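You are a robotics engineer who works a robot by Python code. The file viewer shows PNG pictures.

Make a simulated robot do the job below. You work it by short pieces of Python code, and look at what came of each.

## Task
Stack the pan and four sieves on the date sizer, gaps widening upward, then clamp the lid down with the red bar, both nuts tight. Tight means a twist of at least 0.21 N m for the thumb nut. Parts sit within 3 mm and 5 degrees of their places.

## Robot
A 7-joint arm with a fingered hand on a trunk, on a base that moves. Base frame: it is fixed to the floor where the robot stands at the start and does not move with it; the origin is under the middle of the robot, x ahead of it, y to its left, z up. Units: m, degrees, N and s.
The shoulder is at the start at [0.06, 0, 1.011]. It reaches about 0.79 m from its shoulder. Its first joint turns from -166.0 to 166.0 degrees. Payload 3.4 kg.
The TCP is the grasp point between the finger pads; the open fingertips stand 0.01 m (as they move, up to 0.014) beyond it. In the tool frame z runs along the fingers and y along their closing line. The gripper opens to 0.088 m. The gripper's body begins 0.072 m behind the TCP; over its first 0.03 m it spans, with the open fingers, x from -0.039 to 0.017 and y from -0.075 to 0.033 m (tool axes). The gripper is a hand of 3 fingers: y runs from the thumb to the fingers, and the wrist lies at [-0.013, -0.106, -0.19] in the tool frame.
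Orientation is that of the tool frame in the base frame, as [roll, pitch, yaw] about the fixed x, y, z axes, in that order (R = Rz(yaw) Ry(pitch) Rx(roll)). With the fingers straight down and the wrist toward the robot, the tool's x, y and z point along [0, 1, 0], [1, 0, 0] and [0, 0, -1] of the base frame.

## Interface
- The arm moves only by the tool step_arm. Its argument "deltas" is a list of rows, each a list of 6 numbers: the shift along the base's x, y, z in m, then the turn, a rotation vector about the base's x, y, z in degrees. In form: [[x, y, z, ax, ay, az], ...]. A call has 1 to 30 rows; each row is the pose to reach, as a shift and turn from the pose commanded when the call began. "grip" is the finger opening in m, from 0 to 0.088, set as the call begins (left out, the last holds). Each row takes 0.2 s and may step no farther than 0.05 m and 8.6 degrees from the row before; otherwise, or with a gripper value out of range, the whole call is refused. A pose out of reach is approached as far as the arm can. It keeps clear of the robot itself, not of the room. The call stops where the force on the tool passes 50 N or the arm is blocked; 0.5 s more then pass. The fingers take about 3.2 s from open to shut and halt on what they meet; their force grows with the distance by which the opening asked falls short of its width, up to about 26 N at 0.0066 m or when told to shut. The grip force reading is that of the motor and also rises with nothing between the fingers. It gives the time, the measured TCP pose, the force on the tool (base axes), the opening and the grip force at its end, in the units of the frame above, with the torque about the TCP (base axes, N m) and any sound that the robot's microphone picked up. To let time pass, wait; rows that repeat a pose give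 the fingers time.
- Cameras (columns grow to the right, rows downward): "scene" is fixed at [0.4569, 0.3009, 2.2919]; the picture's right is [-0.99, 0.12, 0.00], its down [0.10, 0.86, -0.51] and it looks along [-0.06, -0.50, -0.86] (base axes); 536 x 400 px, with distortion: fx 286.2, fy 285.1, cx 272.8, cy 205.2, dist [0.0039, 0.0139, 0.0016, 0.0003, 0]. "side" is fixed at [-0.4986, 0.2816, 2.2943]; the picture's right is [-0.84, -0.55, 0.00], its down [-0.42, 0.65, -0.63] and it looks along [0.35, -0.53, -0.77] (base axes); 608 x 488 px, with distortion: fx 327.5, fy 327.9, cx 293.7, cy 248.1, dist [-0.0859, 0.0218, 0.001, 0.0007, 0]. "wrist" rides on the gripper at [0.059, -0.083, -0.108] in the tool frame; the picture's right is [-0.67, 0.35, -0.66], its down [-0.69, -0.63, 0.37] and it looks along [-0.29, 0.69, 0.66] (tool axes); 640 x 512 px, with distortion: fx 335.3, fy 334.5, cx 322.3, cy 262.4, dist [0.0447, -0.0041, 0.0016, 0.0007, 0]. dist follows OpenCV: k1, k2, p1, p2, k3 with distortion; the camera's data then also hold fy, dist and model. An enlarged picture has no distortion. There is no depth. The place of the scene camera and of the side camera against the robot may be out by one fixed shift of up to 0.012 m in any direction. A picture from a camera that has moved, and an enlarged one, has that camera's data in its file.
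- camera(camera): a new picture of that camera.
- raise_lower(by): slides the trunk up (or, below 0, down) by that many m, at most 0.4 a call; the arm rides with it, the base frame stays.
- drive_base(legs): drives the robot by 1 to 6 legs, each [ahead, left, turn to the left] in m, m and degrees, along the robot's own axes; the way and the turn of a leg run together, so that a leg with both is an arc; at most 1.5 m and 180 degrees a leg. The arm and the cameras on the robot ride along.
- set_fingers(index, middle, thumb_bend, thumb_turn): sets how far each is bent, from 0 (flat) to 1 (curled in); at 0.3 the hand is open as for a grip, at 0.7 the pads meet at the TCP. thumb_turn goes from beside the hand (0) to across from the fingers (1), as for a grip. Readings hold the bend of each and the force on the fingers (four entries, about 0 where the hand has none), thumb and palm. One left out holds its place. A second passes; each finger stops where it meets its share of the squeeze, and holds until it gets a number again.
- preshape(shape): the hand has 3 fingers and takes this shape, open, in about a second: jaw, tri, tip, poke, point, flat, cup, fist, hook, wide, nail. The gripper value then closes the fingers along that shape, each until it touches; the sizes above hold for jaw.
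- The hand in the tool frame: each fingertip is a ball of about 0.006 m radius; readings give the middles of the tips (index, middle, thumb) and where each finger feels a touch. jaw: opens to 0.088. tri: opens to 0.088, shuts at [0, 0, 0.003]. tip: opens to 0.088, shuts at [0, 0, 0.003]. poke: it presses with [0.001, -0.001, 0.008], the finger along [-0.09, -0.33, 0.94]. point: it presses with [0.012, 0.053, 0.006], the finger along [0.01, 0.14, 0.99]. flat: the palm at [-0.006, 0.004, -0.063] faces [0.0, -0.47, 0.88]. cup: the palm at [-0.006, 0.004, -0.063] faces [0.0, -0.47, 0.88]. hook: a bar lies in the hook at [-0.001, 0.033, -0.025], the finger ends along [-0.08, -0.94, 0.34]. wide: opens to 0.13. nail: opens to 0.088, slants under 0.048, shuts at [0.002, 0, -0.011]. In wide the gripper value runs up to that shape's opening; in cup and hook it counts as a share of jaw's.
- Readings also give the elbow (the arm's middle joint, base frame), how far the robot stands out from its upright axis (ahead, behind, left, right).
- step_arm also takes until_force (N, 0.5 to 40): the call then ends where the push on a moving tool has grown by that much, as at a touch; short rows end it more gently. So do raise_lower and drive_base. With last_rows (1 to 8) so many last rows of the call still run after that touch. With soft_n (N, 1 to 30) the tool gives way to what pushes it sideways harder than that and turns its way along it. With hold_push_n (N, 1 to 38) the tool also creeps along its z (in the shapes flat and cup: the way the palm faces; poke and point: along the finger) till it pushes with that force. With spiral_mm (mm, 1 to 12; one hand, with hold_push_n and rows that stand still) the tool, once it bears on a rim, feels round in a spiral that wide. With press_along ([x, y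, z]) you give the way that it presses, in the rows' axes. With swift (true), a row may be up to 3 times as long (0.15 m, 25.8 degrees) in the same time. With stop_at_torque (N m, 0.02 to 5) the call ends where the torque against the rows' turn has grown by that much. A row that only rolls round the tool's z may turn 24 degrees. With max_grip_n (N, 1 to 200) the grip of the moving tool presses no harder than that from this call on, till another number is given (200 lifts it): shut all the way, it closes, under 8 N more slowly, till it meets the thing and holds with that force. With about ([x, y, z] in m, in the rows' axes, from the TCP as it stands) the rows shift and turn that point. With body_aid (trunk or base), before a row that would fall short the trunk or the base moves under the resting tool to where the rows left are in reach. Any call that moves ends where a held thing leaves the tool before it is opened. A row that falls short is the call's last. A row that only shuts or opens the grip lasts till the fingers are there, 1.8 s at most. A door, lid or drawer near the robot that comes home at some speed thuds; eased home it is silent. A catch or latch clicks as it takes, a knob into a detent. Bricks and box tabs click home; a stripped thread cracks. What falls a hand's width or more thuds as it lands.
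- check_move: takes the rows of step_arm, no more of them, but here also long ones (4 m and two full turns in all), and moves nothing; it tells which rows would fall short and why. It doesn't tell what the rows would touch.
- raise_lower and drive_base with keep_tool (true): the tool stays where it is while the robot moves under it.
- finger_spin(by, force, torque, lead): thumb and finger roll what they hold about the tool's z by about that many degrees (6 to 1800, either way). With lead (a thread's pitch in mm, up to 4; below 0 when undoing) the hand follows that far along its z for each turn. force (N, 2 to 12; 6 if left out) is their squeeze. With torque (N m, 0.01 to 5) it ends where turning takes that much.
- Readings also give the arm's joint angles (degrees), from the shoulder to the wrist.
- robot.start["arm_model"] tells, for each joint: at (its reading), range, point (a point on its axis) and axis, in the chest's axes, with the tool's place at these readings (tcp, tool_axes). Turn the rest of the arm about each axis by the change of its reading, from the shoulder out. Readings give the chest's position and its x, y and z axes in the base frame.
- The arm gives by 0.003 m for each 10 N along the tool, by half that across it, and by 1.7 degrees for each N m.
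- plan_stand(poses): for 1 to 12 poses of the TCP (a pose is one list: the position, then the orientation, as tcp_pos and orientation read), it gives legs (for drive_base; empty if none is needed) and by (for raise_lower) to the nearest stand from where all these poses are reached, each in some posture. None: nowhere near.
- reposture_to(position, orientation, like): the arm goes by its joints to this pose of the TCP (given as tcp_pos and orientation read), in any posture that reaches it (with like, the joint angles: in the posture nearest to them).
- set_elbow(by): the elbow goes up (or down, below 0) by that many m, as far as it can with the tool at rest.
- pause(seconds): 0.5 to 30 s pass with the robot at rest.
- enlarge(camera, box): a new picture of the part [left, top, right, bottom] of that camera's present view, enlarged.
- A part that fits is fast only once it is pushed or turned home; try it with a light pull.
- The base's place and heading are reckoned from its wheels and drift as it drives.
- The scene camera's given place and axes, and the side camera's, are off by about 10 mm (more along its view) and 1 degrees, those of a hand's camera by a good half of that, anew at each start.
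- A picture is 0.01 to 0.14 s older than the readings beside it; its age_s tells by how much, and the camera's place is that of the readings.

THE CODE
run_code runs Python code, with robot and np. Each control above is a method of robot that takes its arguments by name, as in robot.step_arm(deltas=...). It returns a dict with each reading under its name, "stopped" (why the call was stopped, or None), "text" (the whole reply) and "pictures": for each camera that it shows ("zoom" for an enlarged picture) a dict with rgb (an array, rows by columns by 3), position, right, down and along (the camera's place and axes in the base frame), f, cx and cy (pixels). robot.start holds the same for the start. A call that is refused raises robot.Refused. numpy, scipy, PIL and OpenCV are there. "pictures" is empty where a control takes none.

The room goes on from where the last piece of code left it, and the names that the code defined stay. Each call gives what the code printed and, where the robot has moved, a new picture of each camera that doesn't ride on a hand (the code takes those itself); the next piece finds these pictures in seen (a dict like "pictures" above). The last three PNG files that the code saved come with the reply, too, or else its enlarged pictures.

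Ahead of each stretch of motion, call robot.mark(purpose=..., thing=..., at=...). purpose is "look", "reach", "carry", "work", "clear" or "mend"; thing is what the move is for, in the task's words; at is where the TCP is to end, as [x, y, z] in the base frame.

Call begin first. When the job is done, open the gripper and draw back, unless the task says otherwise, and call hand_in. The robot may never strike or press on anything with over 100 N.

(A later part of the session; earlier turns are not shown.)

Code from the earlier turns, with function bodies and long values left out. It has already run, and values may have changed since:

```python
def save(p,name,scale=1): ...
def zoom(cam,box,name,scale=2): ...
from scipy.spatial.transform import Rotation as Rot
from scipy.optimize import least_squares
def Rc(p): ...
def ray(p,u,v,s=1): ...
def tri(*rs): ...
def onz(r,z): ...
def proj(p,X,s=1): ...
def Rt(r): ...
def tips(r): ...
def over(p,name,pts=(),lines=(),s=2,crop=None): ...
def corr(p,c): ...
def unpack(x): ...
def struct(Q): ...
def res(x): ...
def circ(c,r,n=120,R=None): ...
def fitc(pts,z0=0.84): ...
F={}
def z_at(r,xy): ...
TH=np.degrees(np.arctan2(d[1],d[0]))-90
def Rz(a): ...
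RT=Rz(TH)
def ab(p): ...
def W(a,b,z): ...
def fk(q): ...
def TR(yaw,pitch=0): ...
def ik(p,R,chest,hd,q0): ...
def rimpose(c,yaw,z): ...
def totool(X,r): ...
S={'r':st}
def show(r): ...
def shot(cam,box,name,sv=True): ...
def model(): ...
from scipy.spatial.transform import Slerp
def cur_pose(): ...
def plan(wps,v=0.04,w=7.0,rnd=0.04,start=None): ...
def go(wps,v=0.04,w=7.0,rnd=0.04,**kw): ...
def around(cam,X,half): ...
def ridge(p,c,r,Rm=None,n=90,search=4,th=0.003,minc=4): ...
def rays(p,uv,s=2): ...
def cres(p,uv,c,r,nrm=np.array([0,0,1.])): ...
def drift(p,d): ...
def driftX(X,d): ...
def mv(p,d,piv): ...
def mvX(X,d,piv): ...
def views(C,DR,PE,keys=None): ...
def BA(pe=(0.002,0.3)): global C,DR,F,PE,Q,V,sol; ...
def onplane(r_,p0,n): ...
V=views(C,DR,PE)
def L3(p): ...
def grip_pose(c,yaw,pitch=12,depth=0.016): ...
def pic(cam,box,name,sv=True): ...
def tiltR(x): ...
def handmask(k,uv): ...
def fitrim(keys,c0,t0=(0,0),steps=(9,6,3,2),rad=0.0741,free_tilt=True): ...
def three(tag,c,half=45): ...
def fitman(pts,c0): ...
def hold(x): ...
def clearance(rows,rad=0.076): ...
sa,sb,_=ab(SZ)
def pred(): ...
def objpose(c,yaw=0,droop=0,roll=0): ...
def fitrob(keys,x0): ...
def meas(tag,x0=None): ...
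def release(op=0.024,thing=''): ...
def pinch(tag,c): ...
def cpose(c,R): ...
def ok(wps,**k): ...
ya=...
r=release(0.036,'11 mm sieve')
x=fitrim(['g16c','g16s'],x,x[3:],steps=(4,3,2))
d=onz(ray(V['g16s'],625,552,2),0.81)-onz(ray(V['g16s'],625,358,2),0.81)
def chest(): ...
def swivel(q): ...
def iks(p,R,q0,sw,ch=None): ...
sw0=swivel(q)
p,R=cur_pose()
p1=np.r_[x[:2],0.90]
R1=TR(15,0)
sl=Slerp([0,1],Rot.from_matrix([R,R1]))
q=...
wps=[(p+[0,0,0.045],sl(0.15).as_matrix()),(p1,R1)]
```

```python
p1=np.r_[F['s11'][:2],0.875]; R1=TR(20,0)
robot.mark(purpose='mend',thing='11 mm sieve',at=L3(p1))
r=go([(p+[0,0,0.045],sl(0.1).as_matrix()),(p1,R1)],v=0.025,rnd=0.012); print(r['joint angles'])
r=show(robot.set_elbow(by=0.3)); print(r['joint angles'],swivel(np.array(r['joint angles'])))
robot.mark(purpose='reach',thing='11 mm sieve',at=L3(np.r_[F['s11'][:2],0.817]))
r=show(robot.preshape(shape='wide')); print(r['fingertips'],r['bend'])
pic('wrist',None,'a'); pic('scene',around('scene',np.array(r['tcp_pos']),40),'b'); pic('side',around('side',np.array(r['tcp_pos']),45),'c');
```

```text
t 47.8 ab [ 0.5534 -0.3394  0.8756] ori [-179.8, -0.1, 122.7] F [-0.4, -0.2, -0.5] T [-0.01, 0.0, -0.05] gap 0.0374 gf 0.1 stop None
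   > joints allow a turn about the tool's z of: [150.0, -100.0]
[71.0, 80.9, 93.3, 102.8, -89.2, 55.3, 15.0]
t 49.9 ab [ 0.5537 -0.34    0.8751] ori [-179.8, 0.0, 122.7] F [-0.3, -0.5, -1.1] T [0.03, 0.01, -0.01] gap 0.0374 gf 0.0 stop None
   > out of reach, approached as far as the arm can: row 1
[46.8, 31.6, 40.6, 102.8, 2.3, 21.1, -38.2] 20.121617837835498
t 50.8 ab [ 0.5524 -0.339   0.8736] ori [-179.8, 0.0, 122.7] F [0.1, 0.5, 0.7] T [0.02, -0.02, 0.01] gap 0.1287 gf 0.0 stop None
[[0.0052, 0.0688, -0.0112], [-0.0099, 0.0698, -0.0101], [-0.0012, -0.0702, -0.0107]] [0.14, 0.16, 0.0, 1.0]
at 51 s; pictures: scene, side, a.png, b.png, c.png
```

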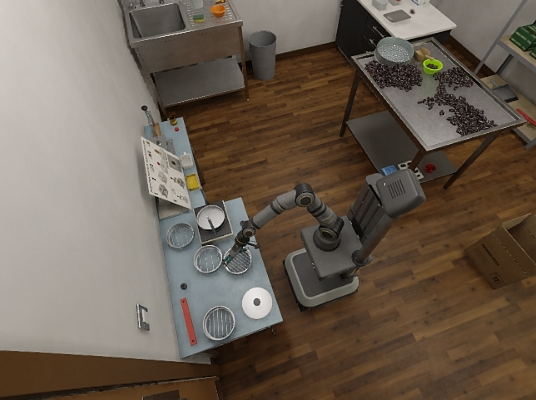

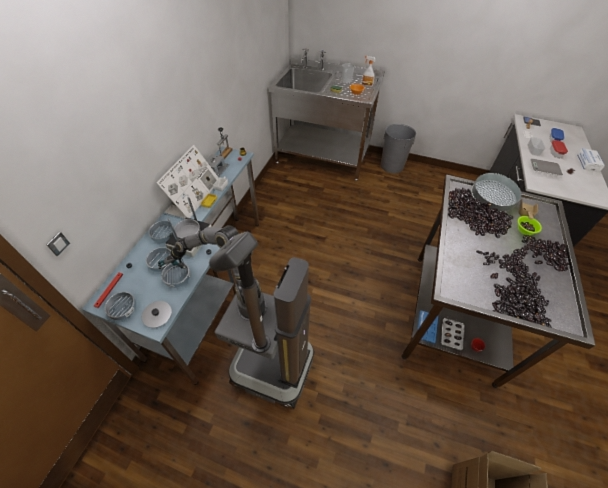

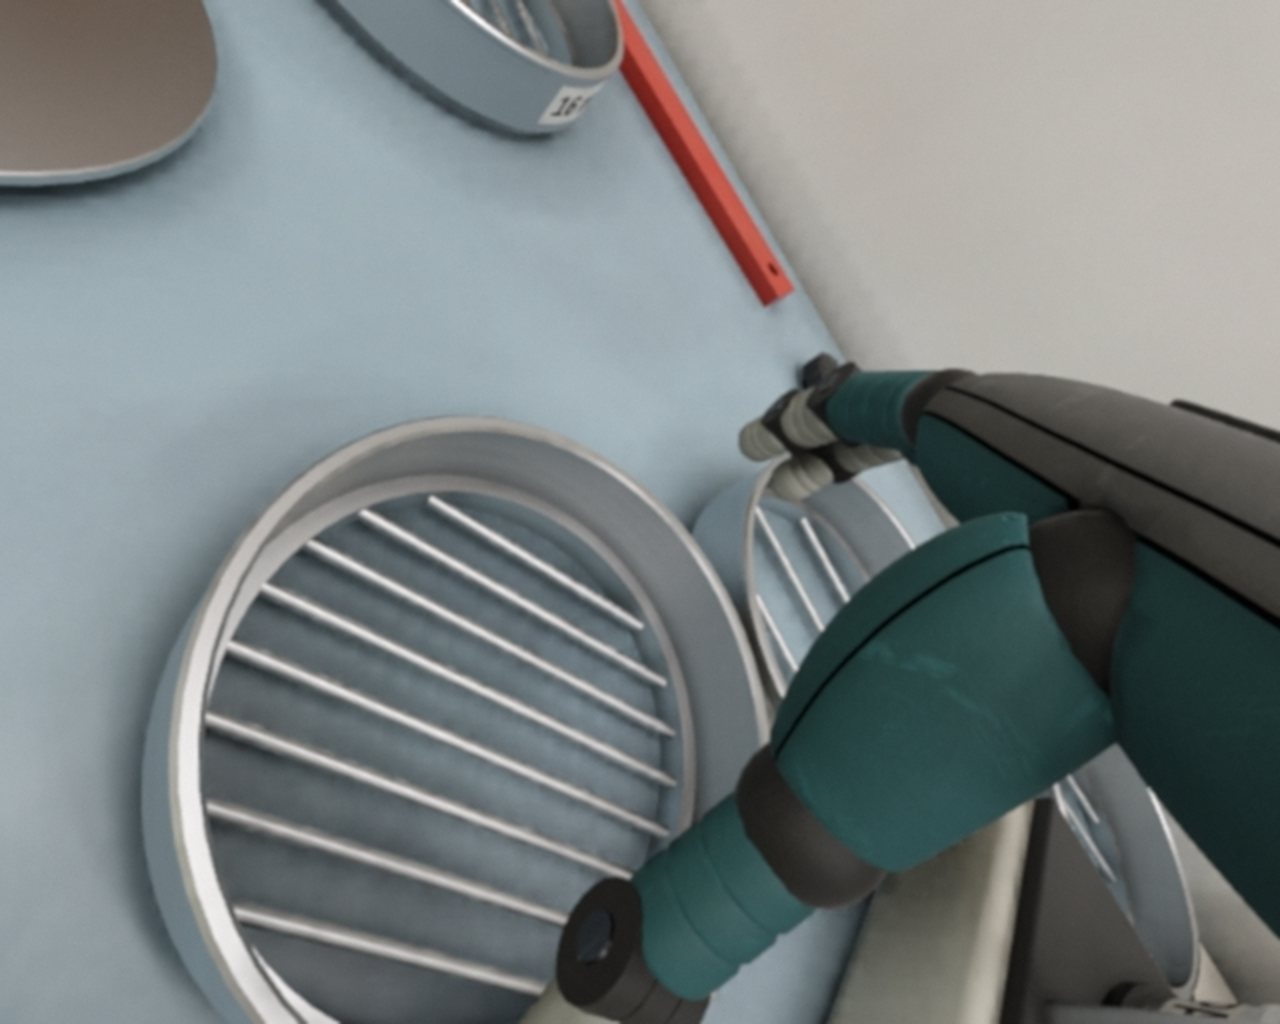

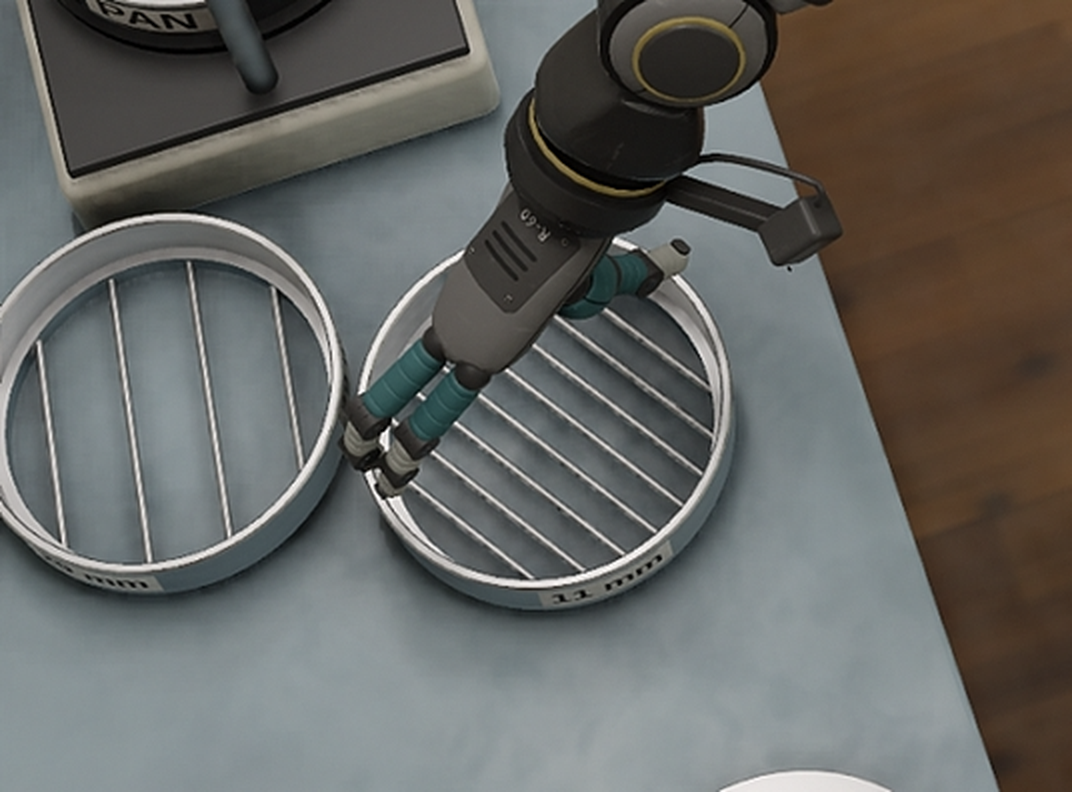

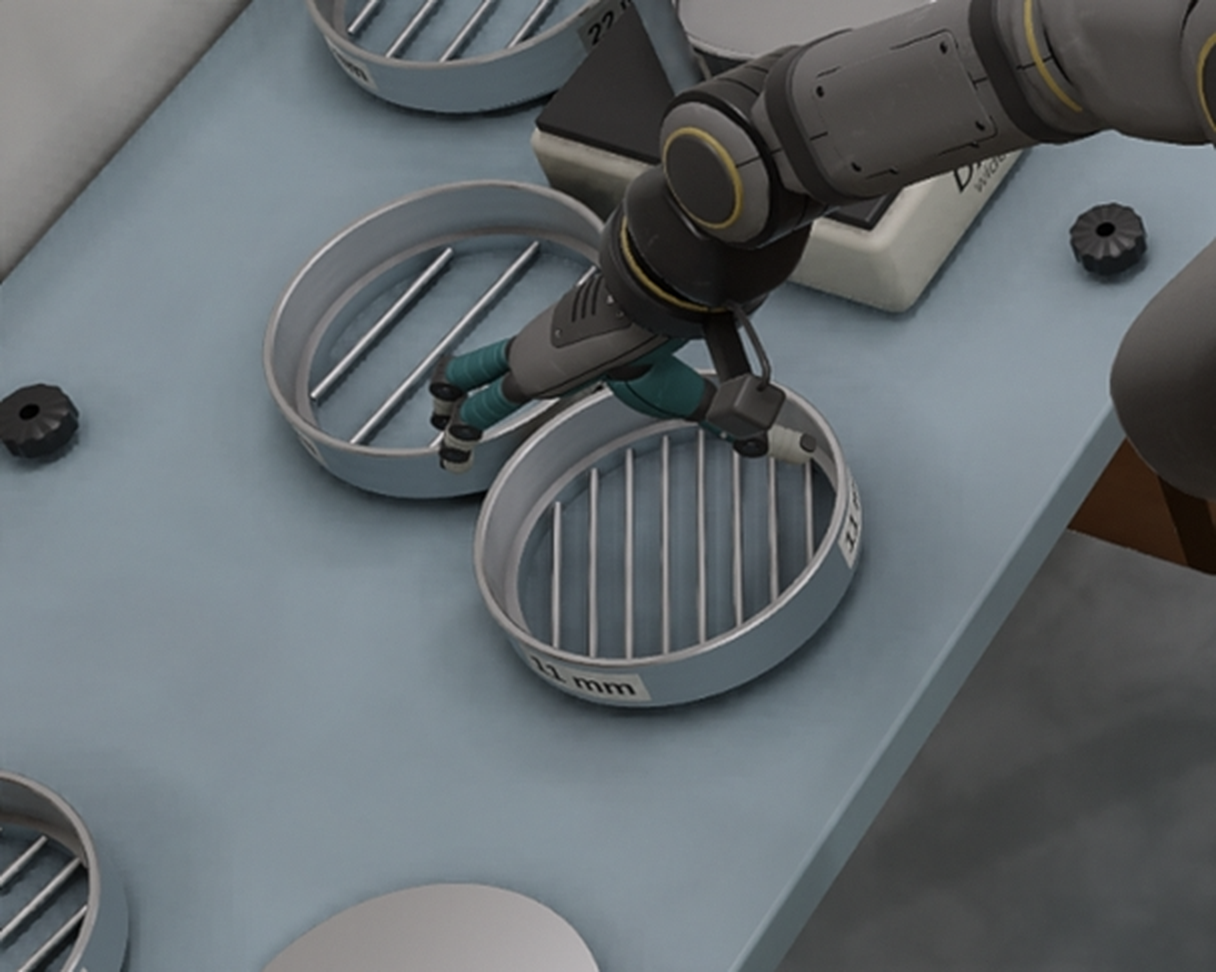

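```python
def inside(c,R,z): p=np.r_[c[:2],z]; return p-R@[-0.0015,0.001,0]
r=go([(inside(F['s11'],R1,0.848),R1)],v=0.007,grip=0.102); print(r['fingertips'],r['bend'])
assert r['finger_gap']<0.107
r=go([(inside(F['s11'],R1,0.8195),R1)],v=0.01,until_force=4); print(r['fingertips'],r['finger forces'])
pic('wrist',None,'a'); pic('scene',around('scene',np.array(r['tcp_pos']),35),'b'); pic('side',around('side',np.array(r['tcp_pos']),40),'c');
```

```text
t 52.4 ab [ 0.5504 -0.3398  0.849 ] ori [180.0, 0.2, 122.7] F [-0.4, 0.5, -0.2] T [-0.01, -0.02, 0.01] gap 0.1022 gf 0.1 stop None
   > joints allow a turn about the tool's z of: [160.0, -100.0]
[[0.0047, 0.0567, -0.0014], [-0.0095, 0.0567, -0.0001], [0.0001, -0.0573, -0.0035]] [0.26, 0.25, 0.03, 0.98]
t 54.2 ab [ 0.5504 -0.3406  0.8188] ori [179.7, -0.1, 122.2] F [-1.0, -0.7, 1.1] T [0.0, 0.03, 0.05] gap 0.1023 gf 0.2 stop None
   > joints allow a turn about the tool's z of: [170.0, -100.0]
[[0.0047, 0.0567, -0.0014], [-0.0095, 0.0567, -0.0001], [0.0001, -0.0573, -0.0035]] [0.0, 0.0, 0.0, 0.1, 0.1, 0.1]
at 54 s; pictures: scene, side, a.png, b.png, c.png
```

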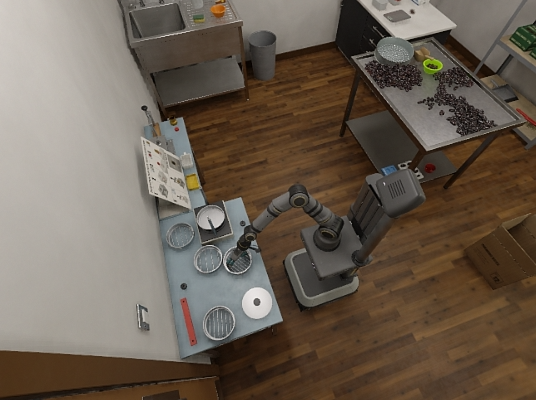

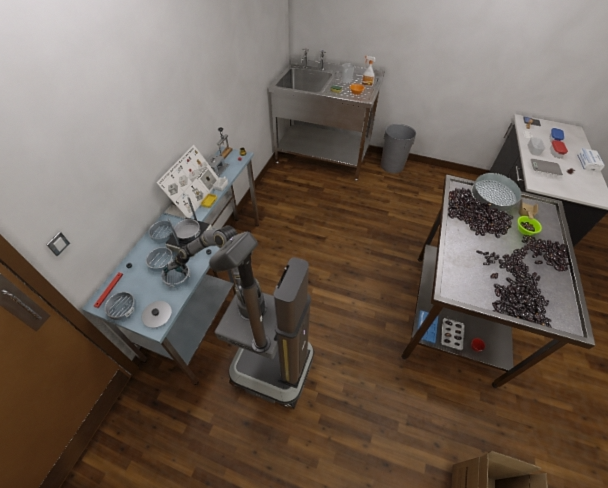

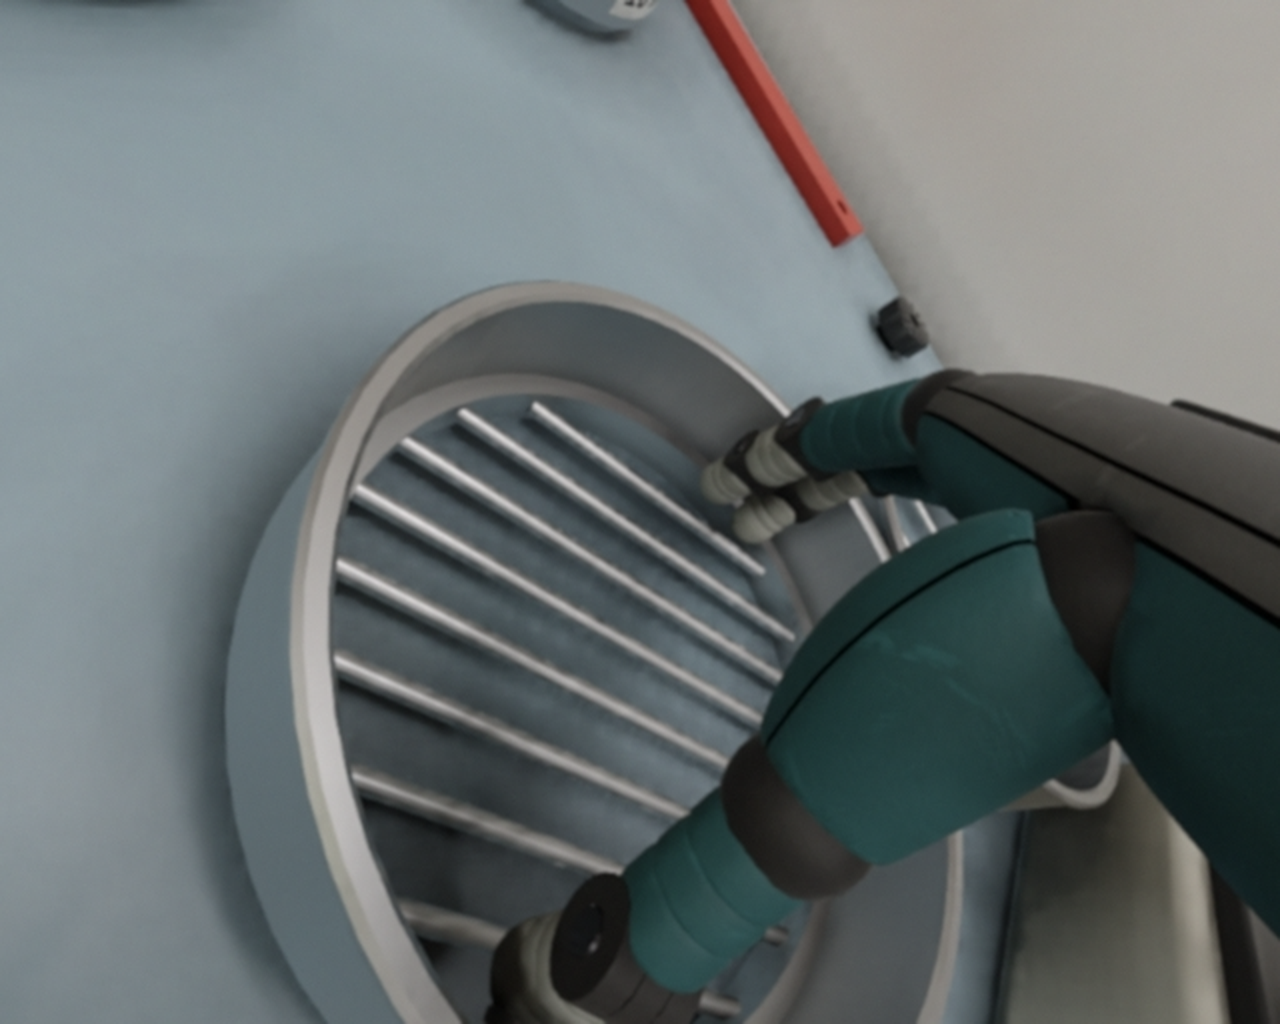

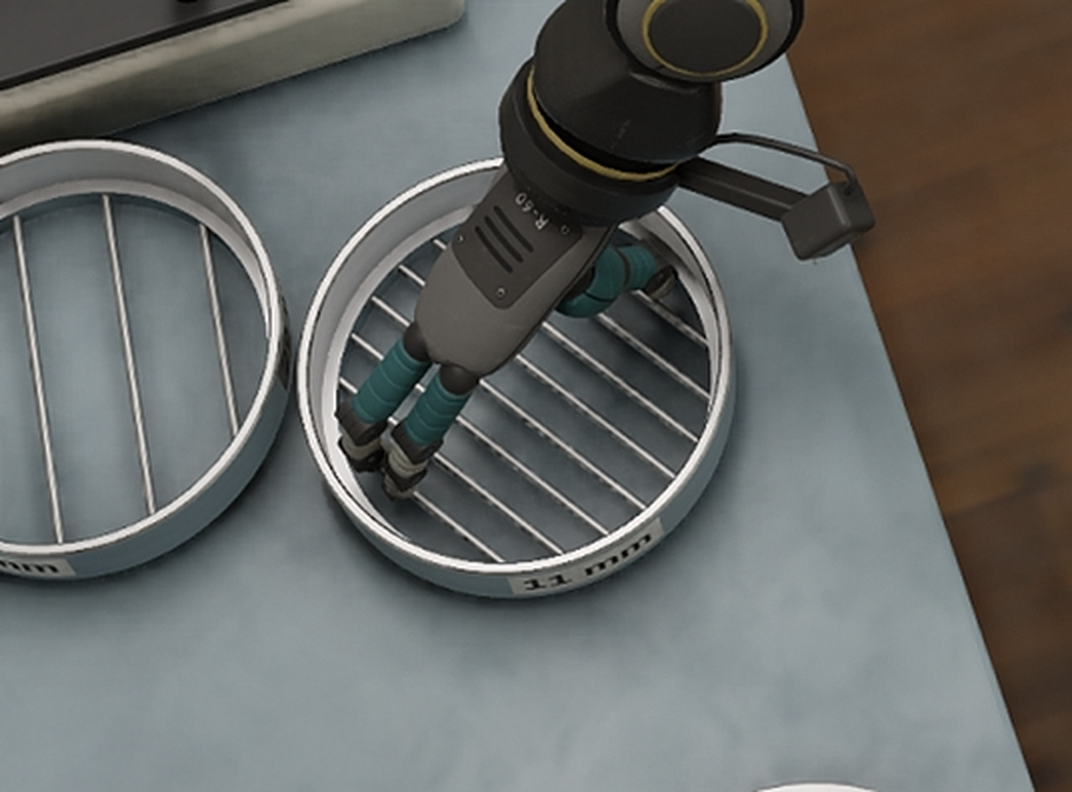

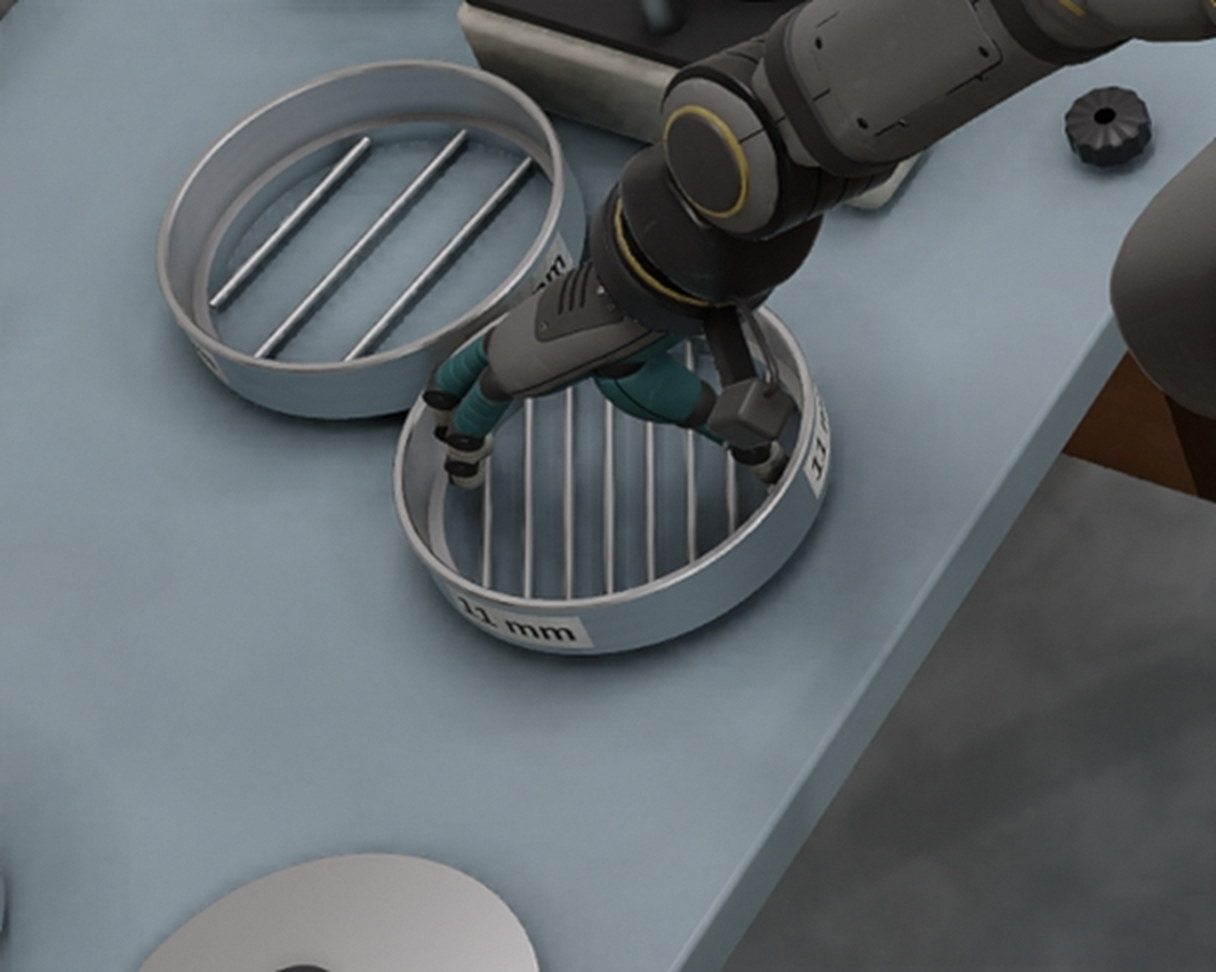

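```python
r=show(robot.step_arm(deltas=[[0]*6],grip=0.13)); print(r['fingertips'],r['finger forces'],r['bend'])
ks=three('g17',F['s11'][:3]); x=fitrim(ks[1:],F['s11'],steps=(6,4,3,2))
```

```text
t 55.7 ab [ 0.5507 -0.3405  0.819 ] ori [179.3, 0.0, 122.2] F [-0.3, 0.9, 0.0] T [0.11, -0.15, -0.01] gap 0.1285 gf 0.1 stop None
   > mean force: [0.08, 0.14, -1.06]
   > touch: [[0.0076, 0.0736, -0.0075], [-0.01, 0.0749, -0.019], [-0.0021, -0.0696, -0.0088]]
   > joints allow a turn about the tool's z of: [170.0, -100.0]
[[0.0041, 0.0682, -0.0112], [-0.0079, 0.0672, -0.0105], [0.0011, -0.0634, -0.0081]] [6.5, 13.0, 0.0, 0.0, 21.2, 0.1] [0.15, 0.18, 0.08, 1.0]
['g17c', 'g17s'] c [ 0.5533 -0.3409  0.8437] tilt(a,b axes) [-0.13  1.07] n [80, 65] med 0.15 inl 0.97
at 56 s; pictures: scene, side, 160_zoom.png, 161_zoom.png
```

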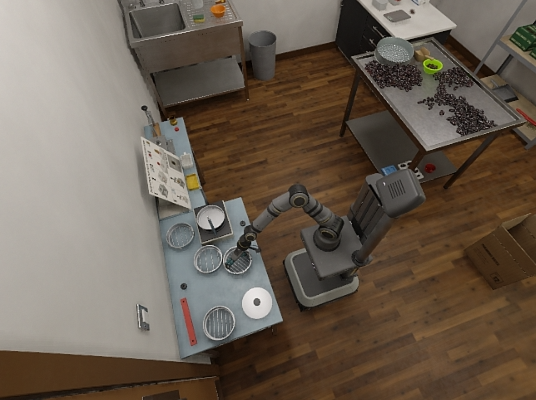

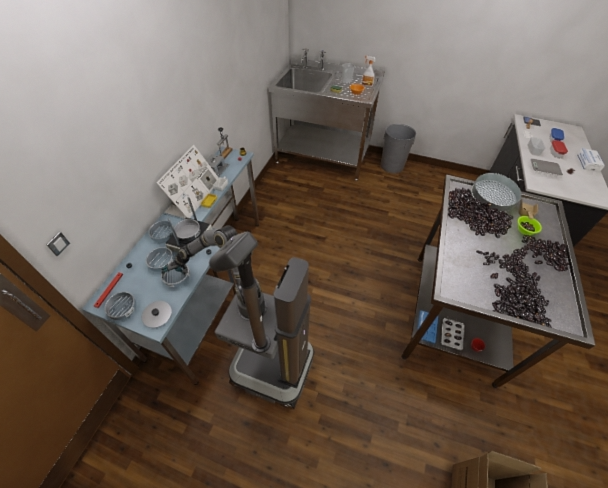

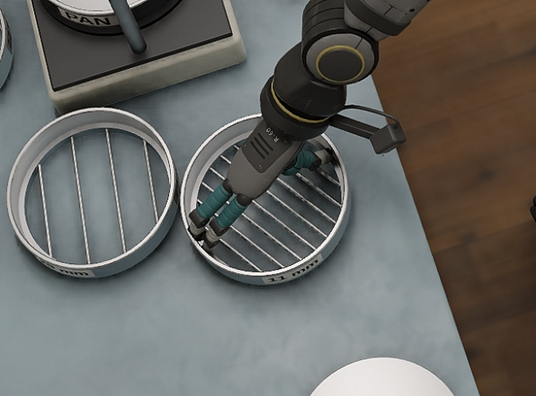

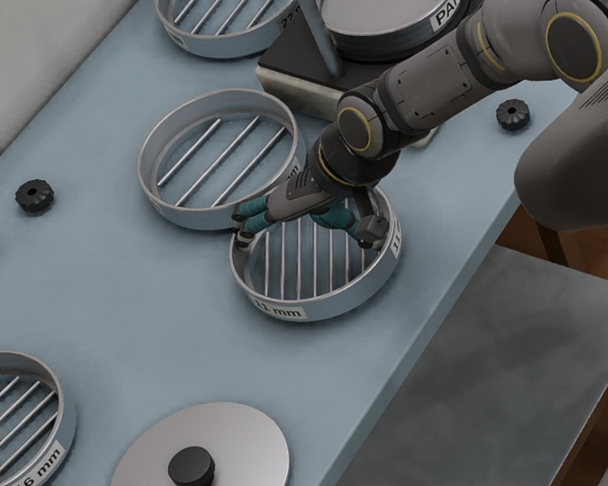

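```python
BIAS=RT@np.radians([-0.25,0.35,0])
def hold(x):
    p,R=cur_pose(); n=Rot.from_rotvec(np.r_[x[3:],0]-BIAS).as_matrix()[:,2]; e=R[:,1].copy(); e-=n*(e@n); e/=np.linalg.norm(e)
    S['H']=(R.T@(x[:3]-p),R.T@np.c_[e,np.cross(n,e),n]); print('held at',S['H'][0],'yaw',round(np.degrees(np.arctan2(*ab(e)[1::-1])),1))
def meas(tag,x0=None,sv=True):
    x0=pred() if x0 is None else x0; print('pred',ab(x0),np.degrees(ab(np.r_[x0[3:],0]))[:2])
    ks=three(tag,x0[:3]); x=fitrim(ks[1:],x0,x0[3:],steps=(7,4,3,2)); xw=fitrim(ks[:1],x,x[3:],steps=(8,5,4)); S['xw']=xw
    for k in ks: over(V[k],k,[],[circ(x[:3],0.0741,R=tiltR(x))]+S.get('ref',[]))
    return x
hold(x); p,R=cur_pose()
robot.mark(purpose='carry',thing='11 mm sieve',at=L3(W(sa,sb,0.908)))
r=go([(p+W(-0.006,0,0.035),R)],v=0.018); print(r['fingertips'],r['finger forces'])
x=meas('g18'); hold(x)
```

```text
held at [-0.0013  0.0026 -0.0247] yaw 19.6
t 57.2 ab [ 0.5459 -0.3394  0.853 ] ori [179.5, -0.1, 122.1] F [-0.4, -0.6, -2.8] T [0.0, -0.01, 0.03] gap 0.1262 gf 0.0 stop None
   > touch: [[0.0062, 0.0732, -0.0073], [-0.0115, 0.0751, -0.0148], [-0.0119, -0.0704, -0.0079]]
   > joints allow a turn about the tool's z of: [170.0, -110.0]
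[[0.003, 0.0676, -0.0105], [-0.0097, 0.0677, -0.0085], [-0.009, -0.0632, -0.0087]] [13.1, 20.8, 0.1, 0.1, 37.5, 0.0]
pred [ 0.5487 -0.3399  0.8777] [-0.1041  1.2934]
['g18c', 'g18s'] c [ 0.5495 -0.3463  0.8768] tilt(a,b axes) [-0.18  1.72] n [82, 64] med 0.16 inl 0.97
['g18w'] c [ 0.5475 -0.348   0.8773] tilt(a,b axes) [0.41 2.93] n [42] med 0.06 inl 0.98
held at [-0.0077  0.0013 -0.0238] yaw 19.5
at 57 s; pictures: scene, side, g18w.png, g18c.png, g18s.png
```

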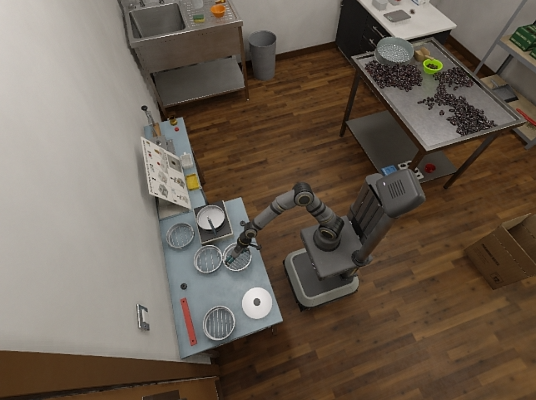

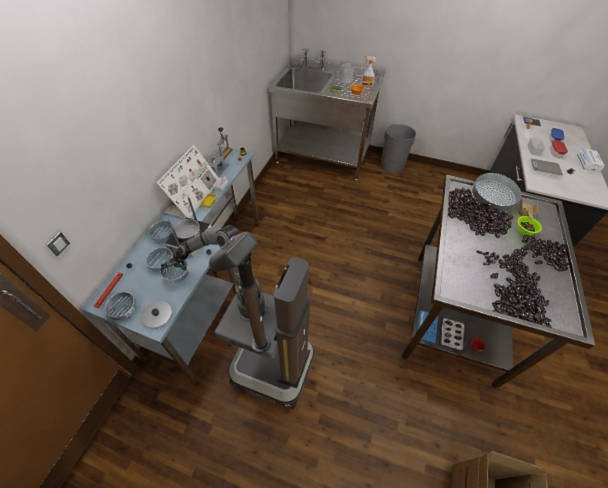

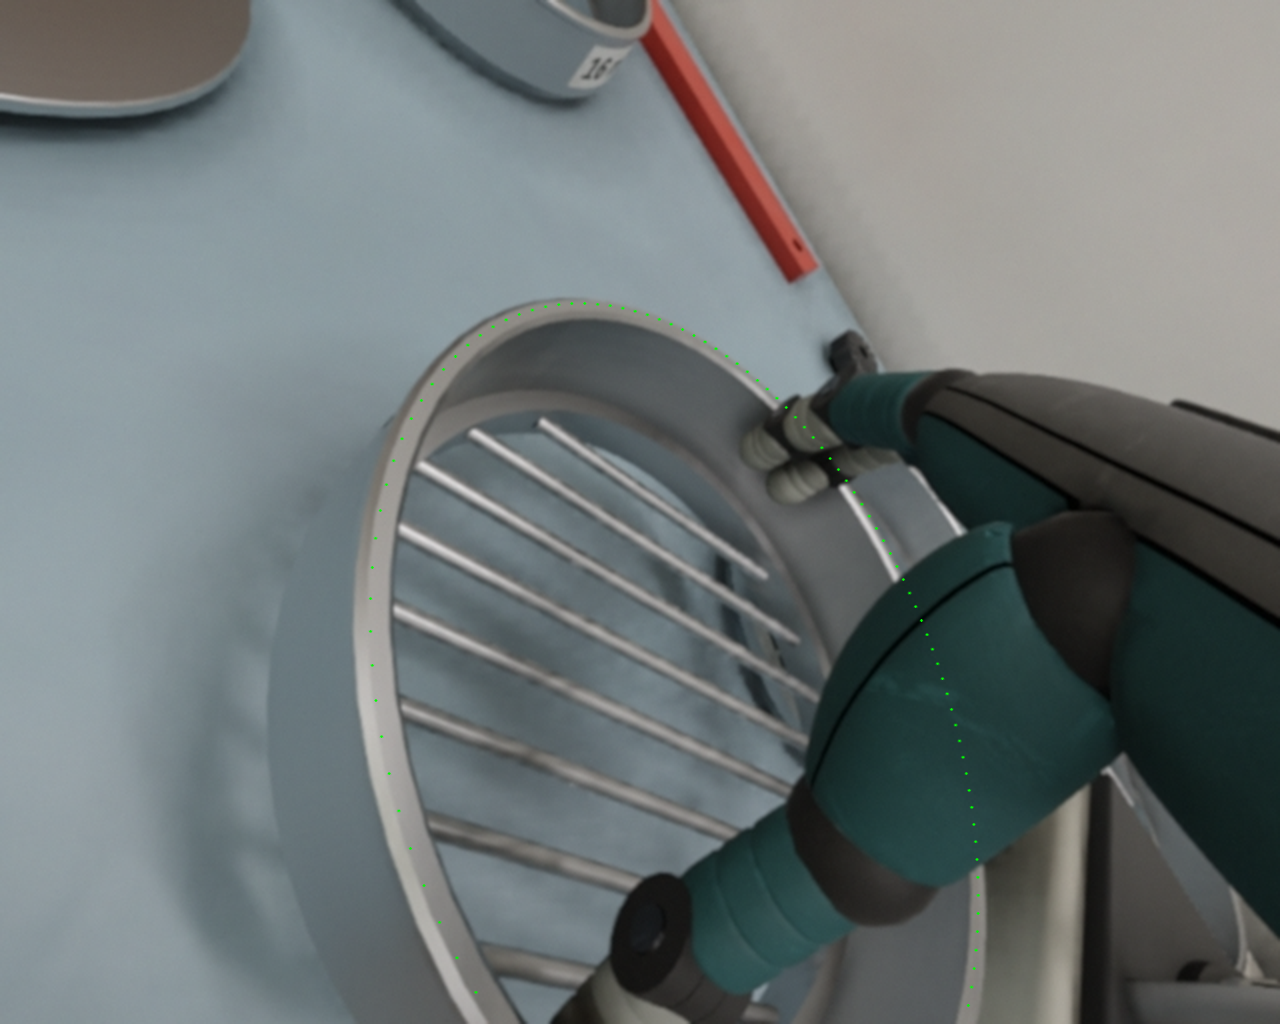

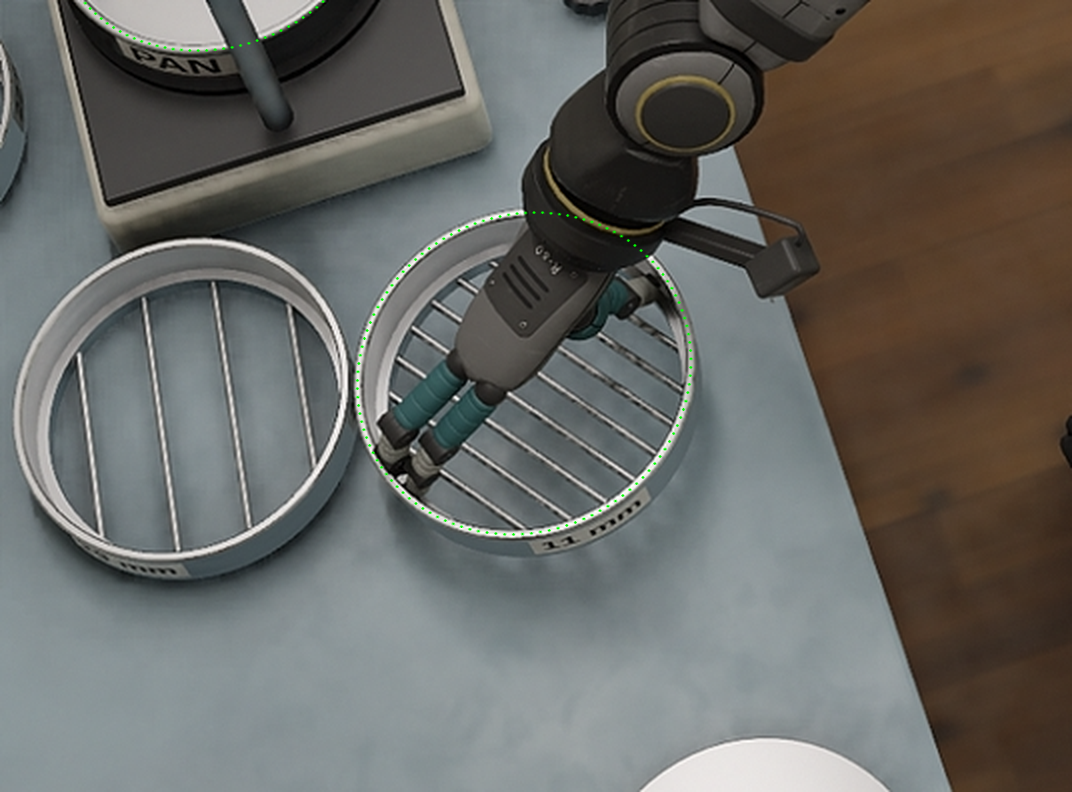

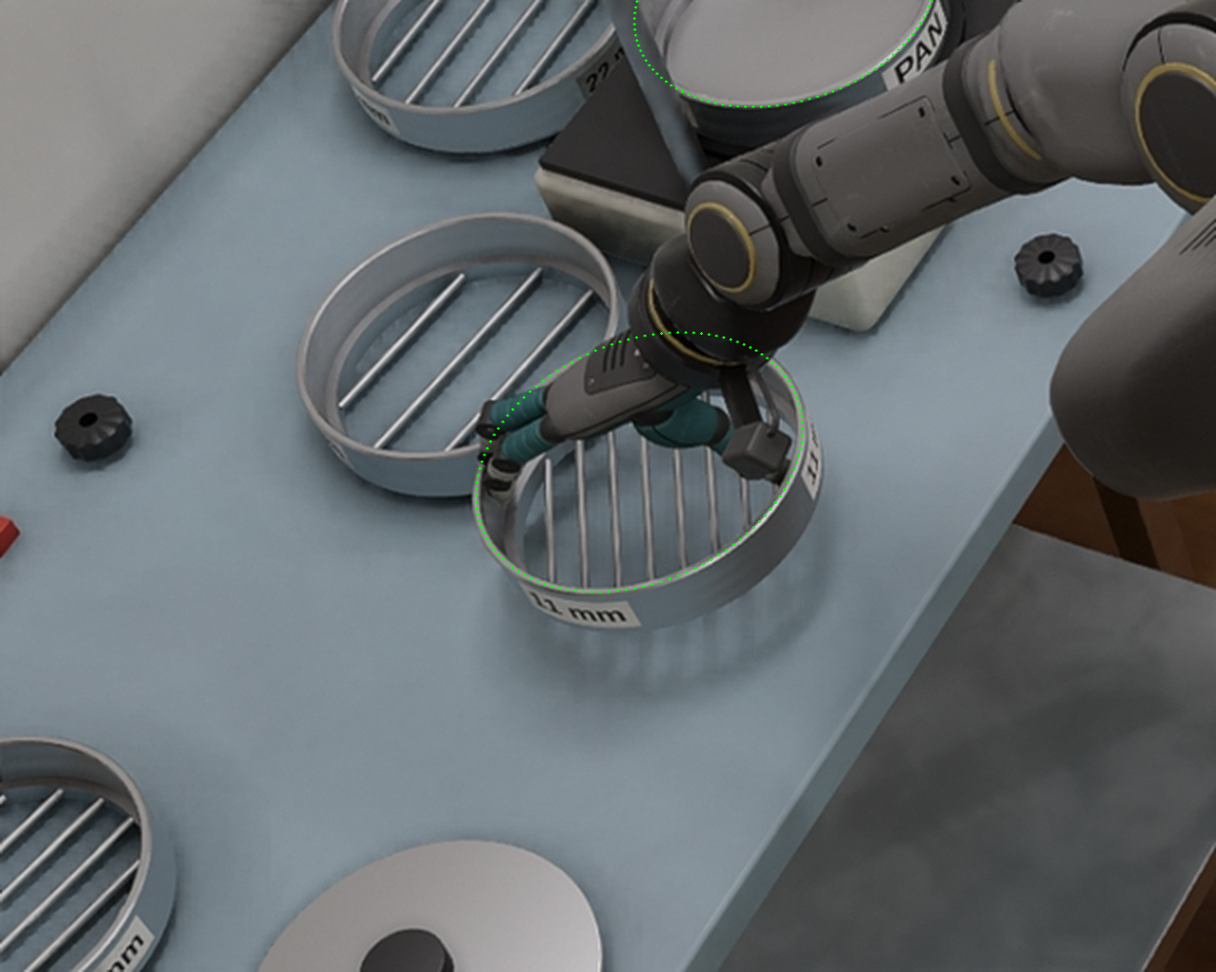

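```python
r=show(robot.pause(seconds=0.5)); print(r['fingertips'],r['finger forces'],r['bend'])
```

```text
t 58.5 ab [ 0.546  -0.3393  0.853 ] ori [179.5, -0.1, 122.1] F [-1.0, 0.2, -2.6] T [-0.02, 0.01, 0.0] gap 0.1271 gf 0.1 stop None
   > mean force: [0.52, -0.12, -2.28]
   > touch: [[0.0088, 0.0749, -0.0089], [-0.0109, 0.077, -0.0136], [-0.0147, -0.0669, -0.0056]]
[[0.0046, 0.0696, -0.0121], [-0.008, 0.0708, -0.011], [-0.0097, -0.0598, -0.0065]] [14.1, 23.1, 0.0, 0.1, 36.4, 0.1] [0.14, 0.15, 0.21, 1.0]
at 58 s; pictures: scene, side
```

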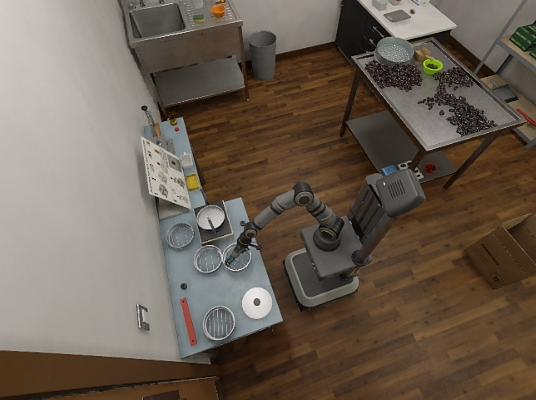

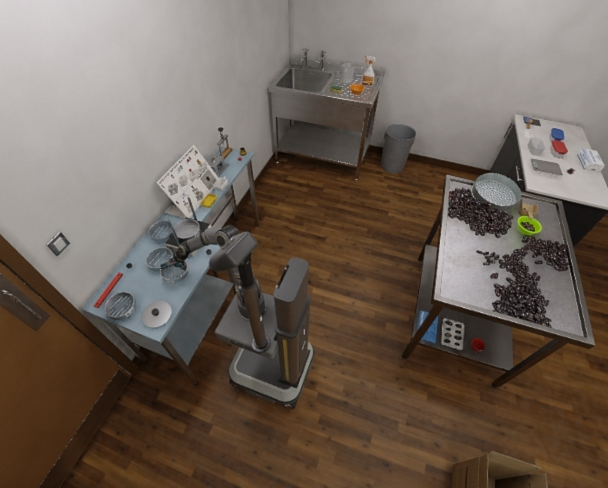

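```python
x=meas('g19'); hold(x)
wps=[objpose(W(0.52,-0.39,0.945),14),objpose(W(0.51,-0.55,0.962),-8),objpose(W(0.55,sb,0.962),-14)]
print(ok(wps+[objpose(W(sa,sb,0.958),-14),objpose(W(sa,sb,0.932),-14)]),clearance(plan(wps,v=0.032,w=6,rnd=[0.04,0.04])))
r=go(wps,v=0.032,w=6,rnd=[0.04,0.04]); print(r['fingertips'],r['finger forces'],r['joint angles'])
x=meas('g20'); hold(x)
```

```text
pred [ 0.5496 -0.3463  0.8768] [-0.1777  1.7197]
['g19c', 'g19s'] c [ 0.5518 -0.3463  0.8768] tilt(a,b axes) [1.08 0.78] n [78, 65] med 0.17 inl 0.97
['g19w'] c [ 0.55   -0.3475  0.8773] tilt(a,b axes) [1.44 1.72] n [42] med 0.06 inl 0.98
held at [-0.0085  0.0034 -0.0238] yaw 19.5
True [0.0304 0.0414]
t 61.6 ab [ 0.5489 -0.5972  0.9376] ori [179.8, 1.3, 89.2] F [-1.0, 0.9, -2.4] T [0.01, 0.05, 0.01] gap 0.1265 gf 0.0 stop None
   > touch: [[0.0074, 0.0759, -0.0083], [-0.0125, 0.0783, -0.0133], [-0.0145, -0.0653, -0.0053]]
   > joints allow a turn about the tool's z of: [100.0, -50.0]
[[0.0046, 0.0696, -0.0121], [-0.009, 0.072, -0.0122], [-0.0105, -0.0594, -0.0062]] [18.9, 18.1, 0.1, 0.0, 35.5, 0.1] [53.7, 36.4, 24.7, 76.7, -1.8, 34.4, -23.6]
pred [ 0.5503 -0.6057  0.9616] [-0.1915  0.5992]
['g20c', 'g20s'] c [ 0.5515 -0.6055  0.9599] tilt(a,b axes) [-2.54  0.69] n [72, 64] med 0.2 inl 0.86
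['g20w'] c [ 0.5516 -0.6043  0.9615] tilt(a,b axes) [-1.71  1.18] n [44] med 0.1 inl 0.96
held at [-0.008   0.0045 -0.0221] yaw -13.4
at 62 s; pictures: scene, side, g20w.png, g20c.png, g20s.png
```

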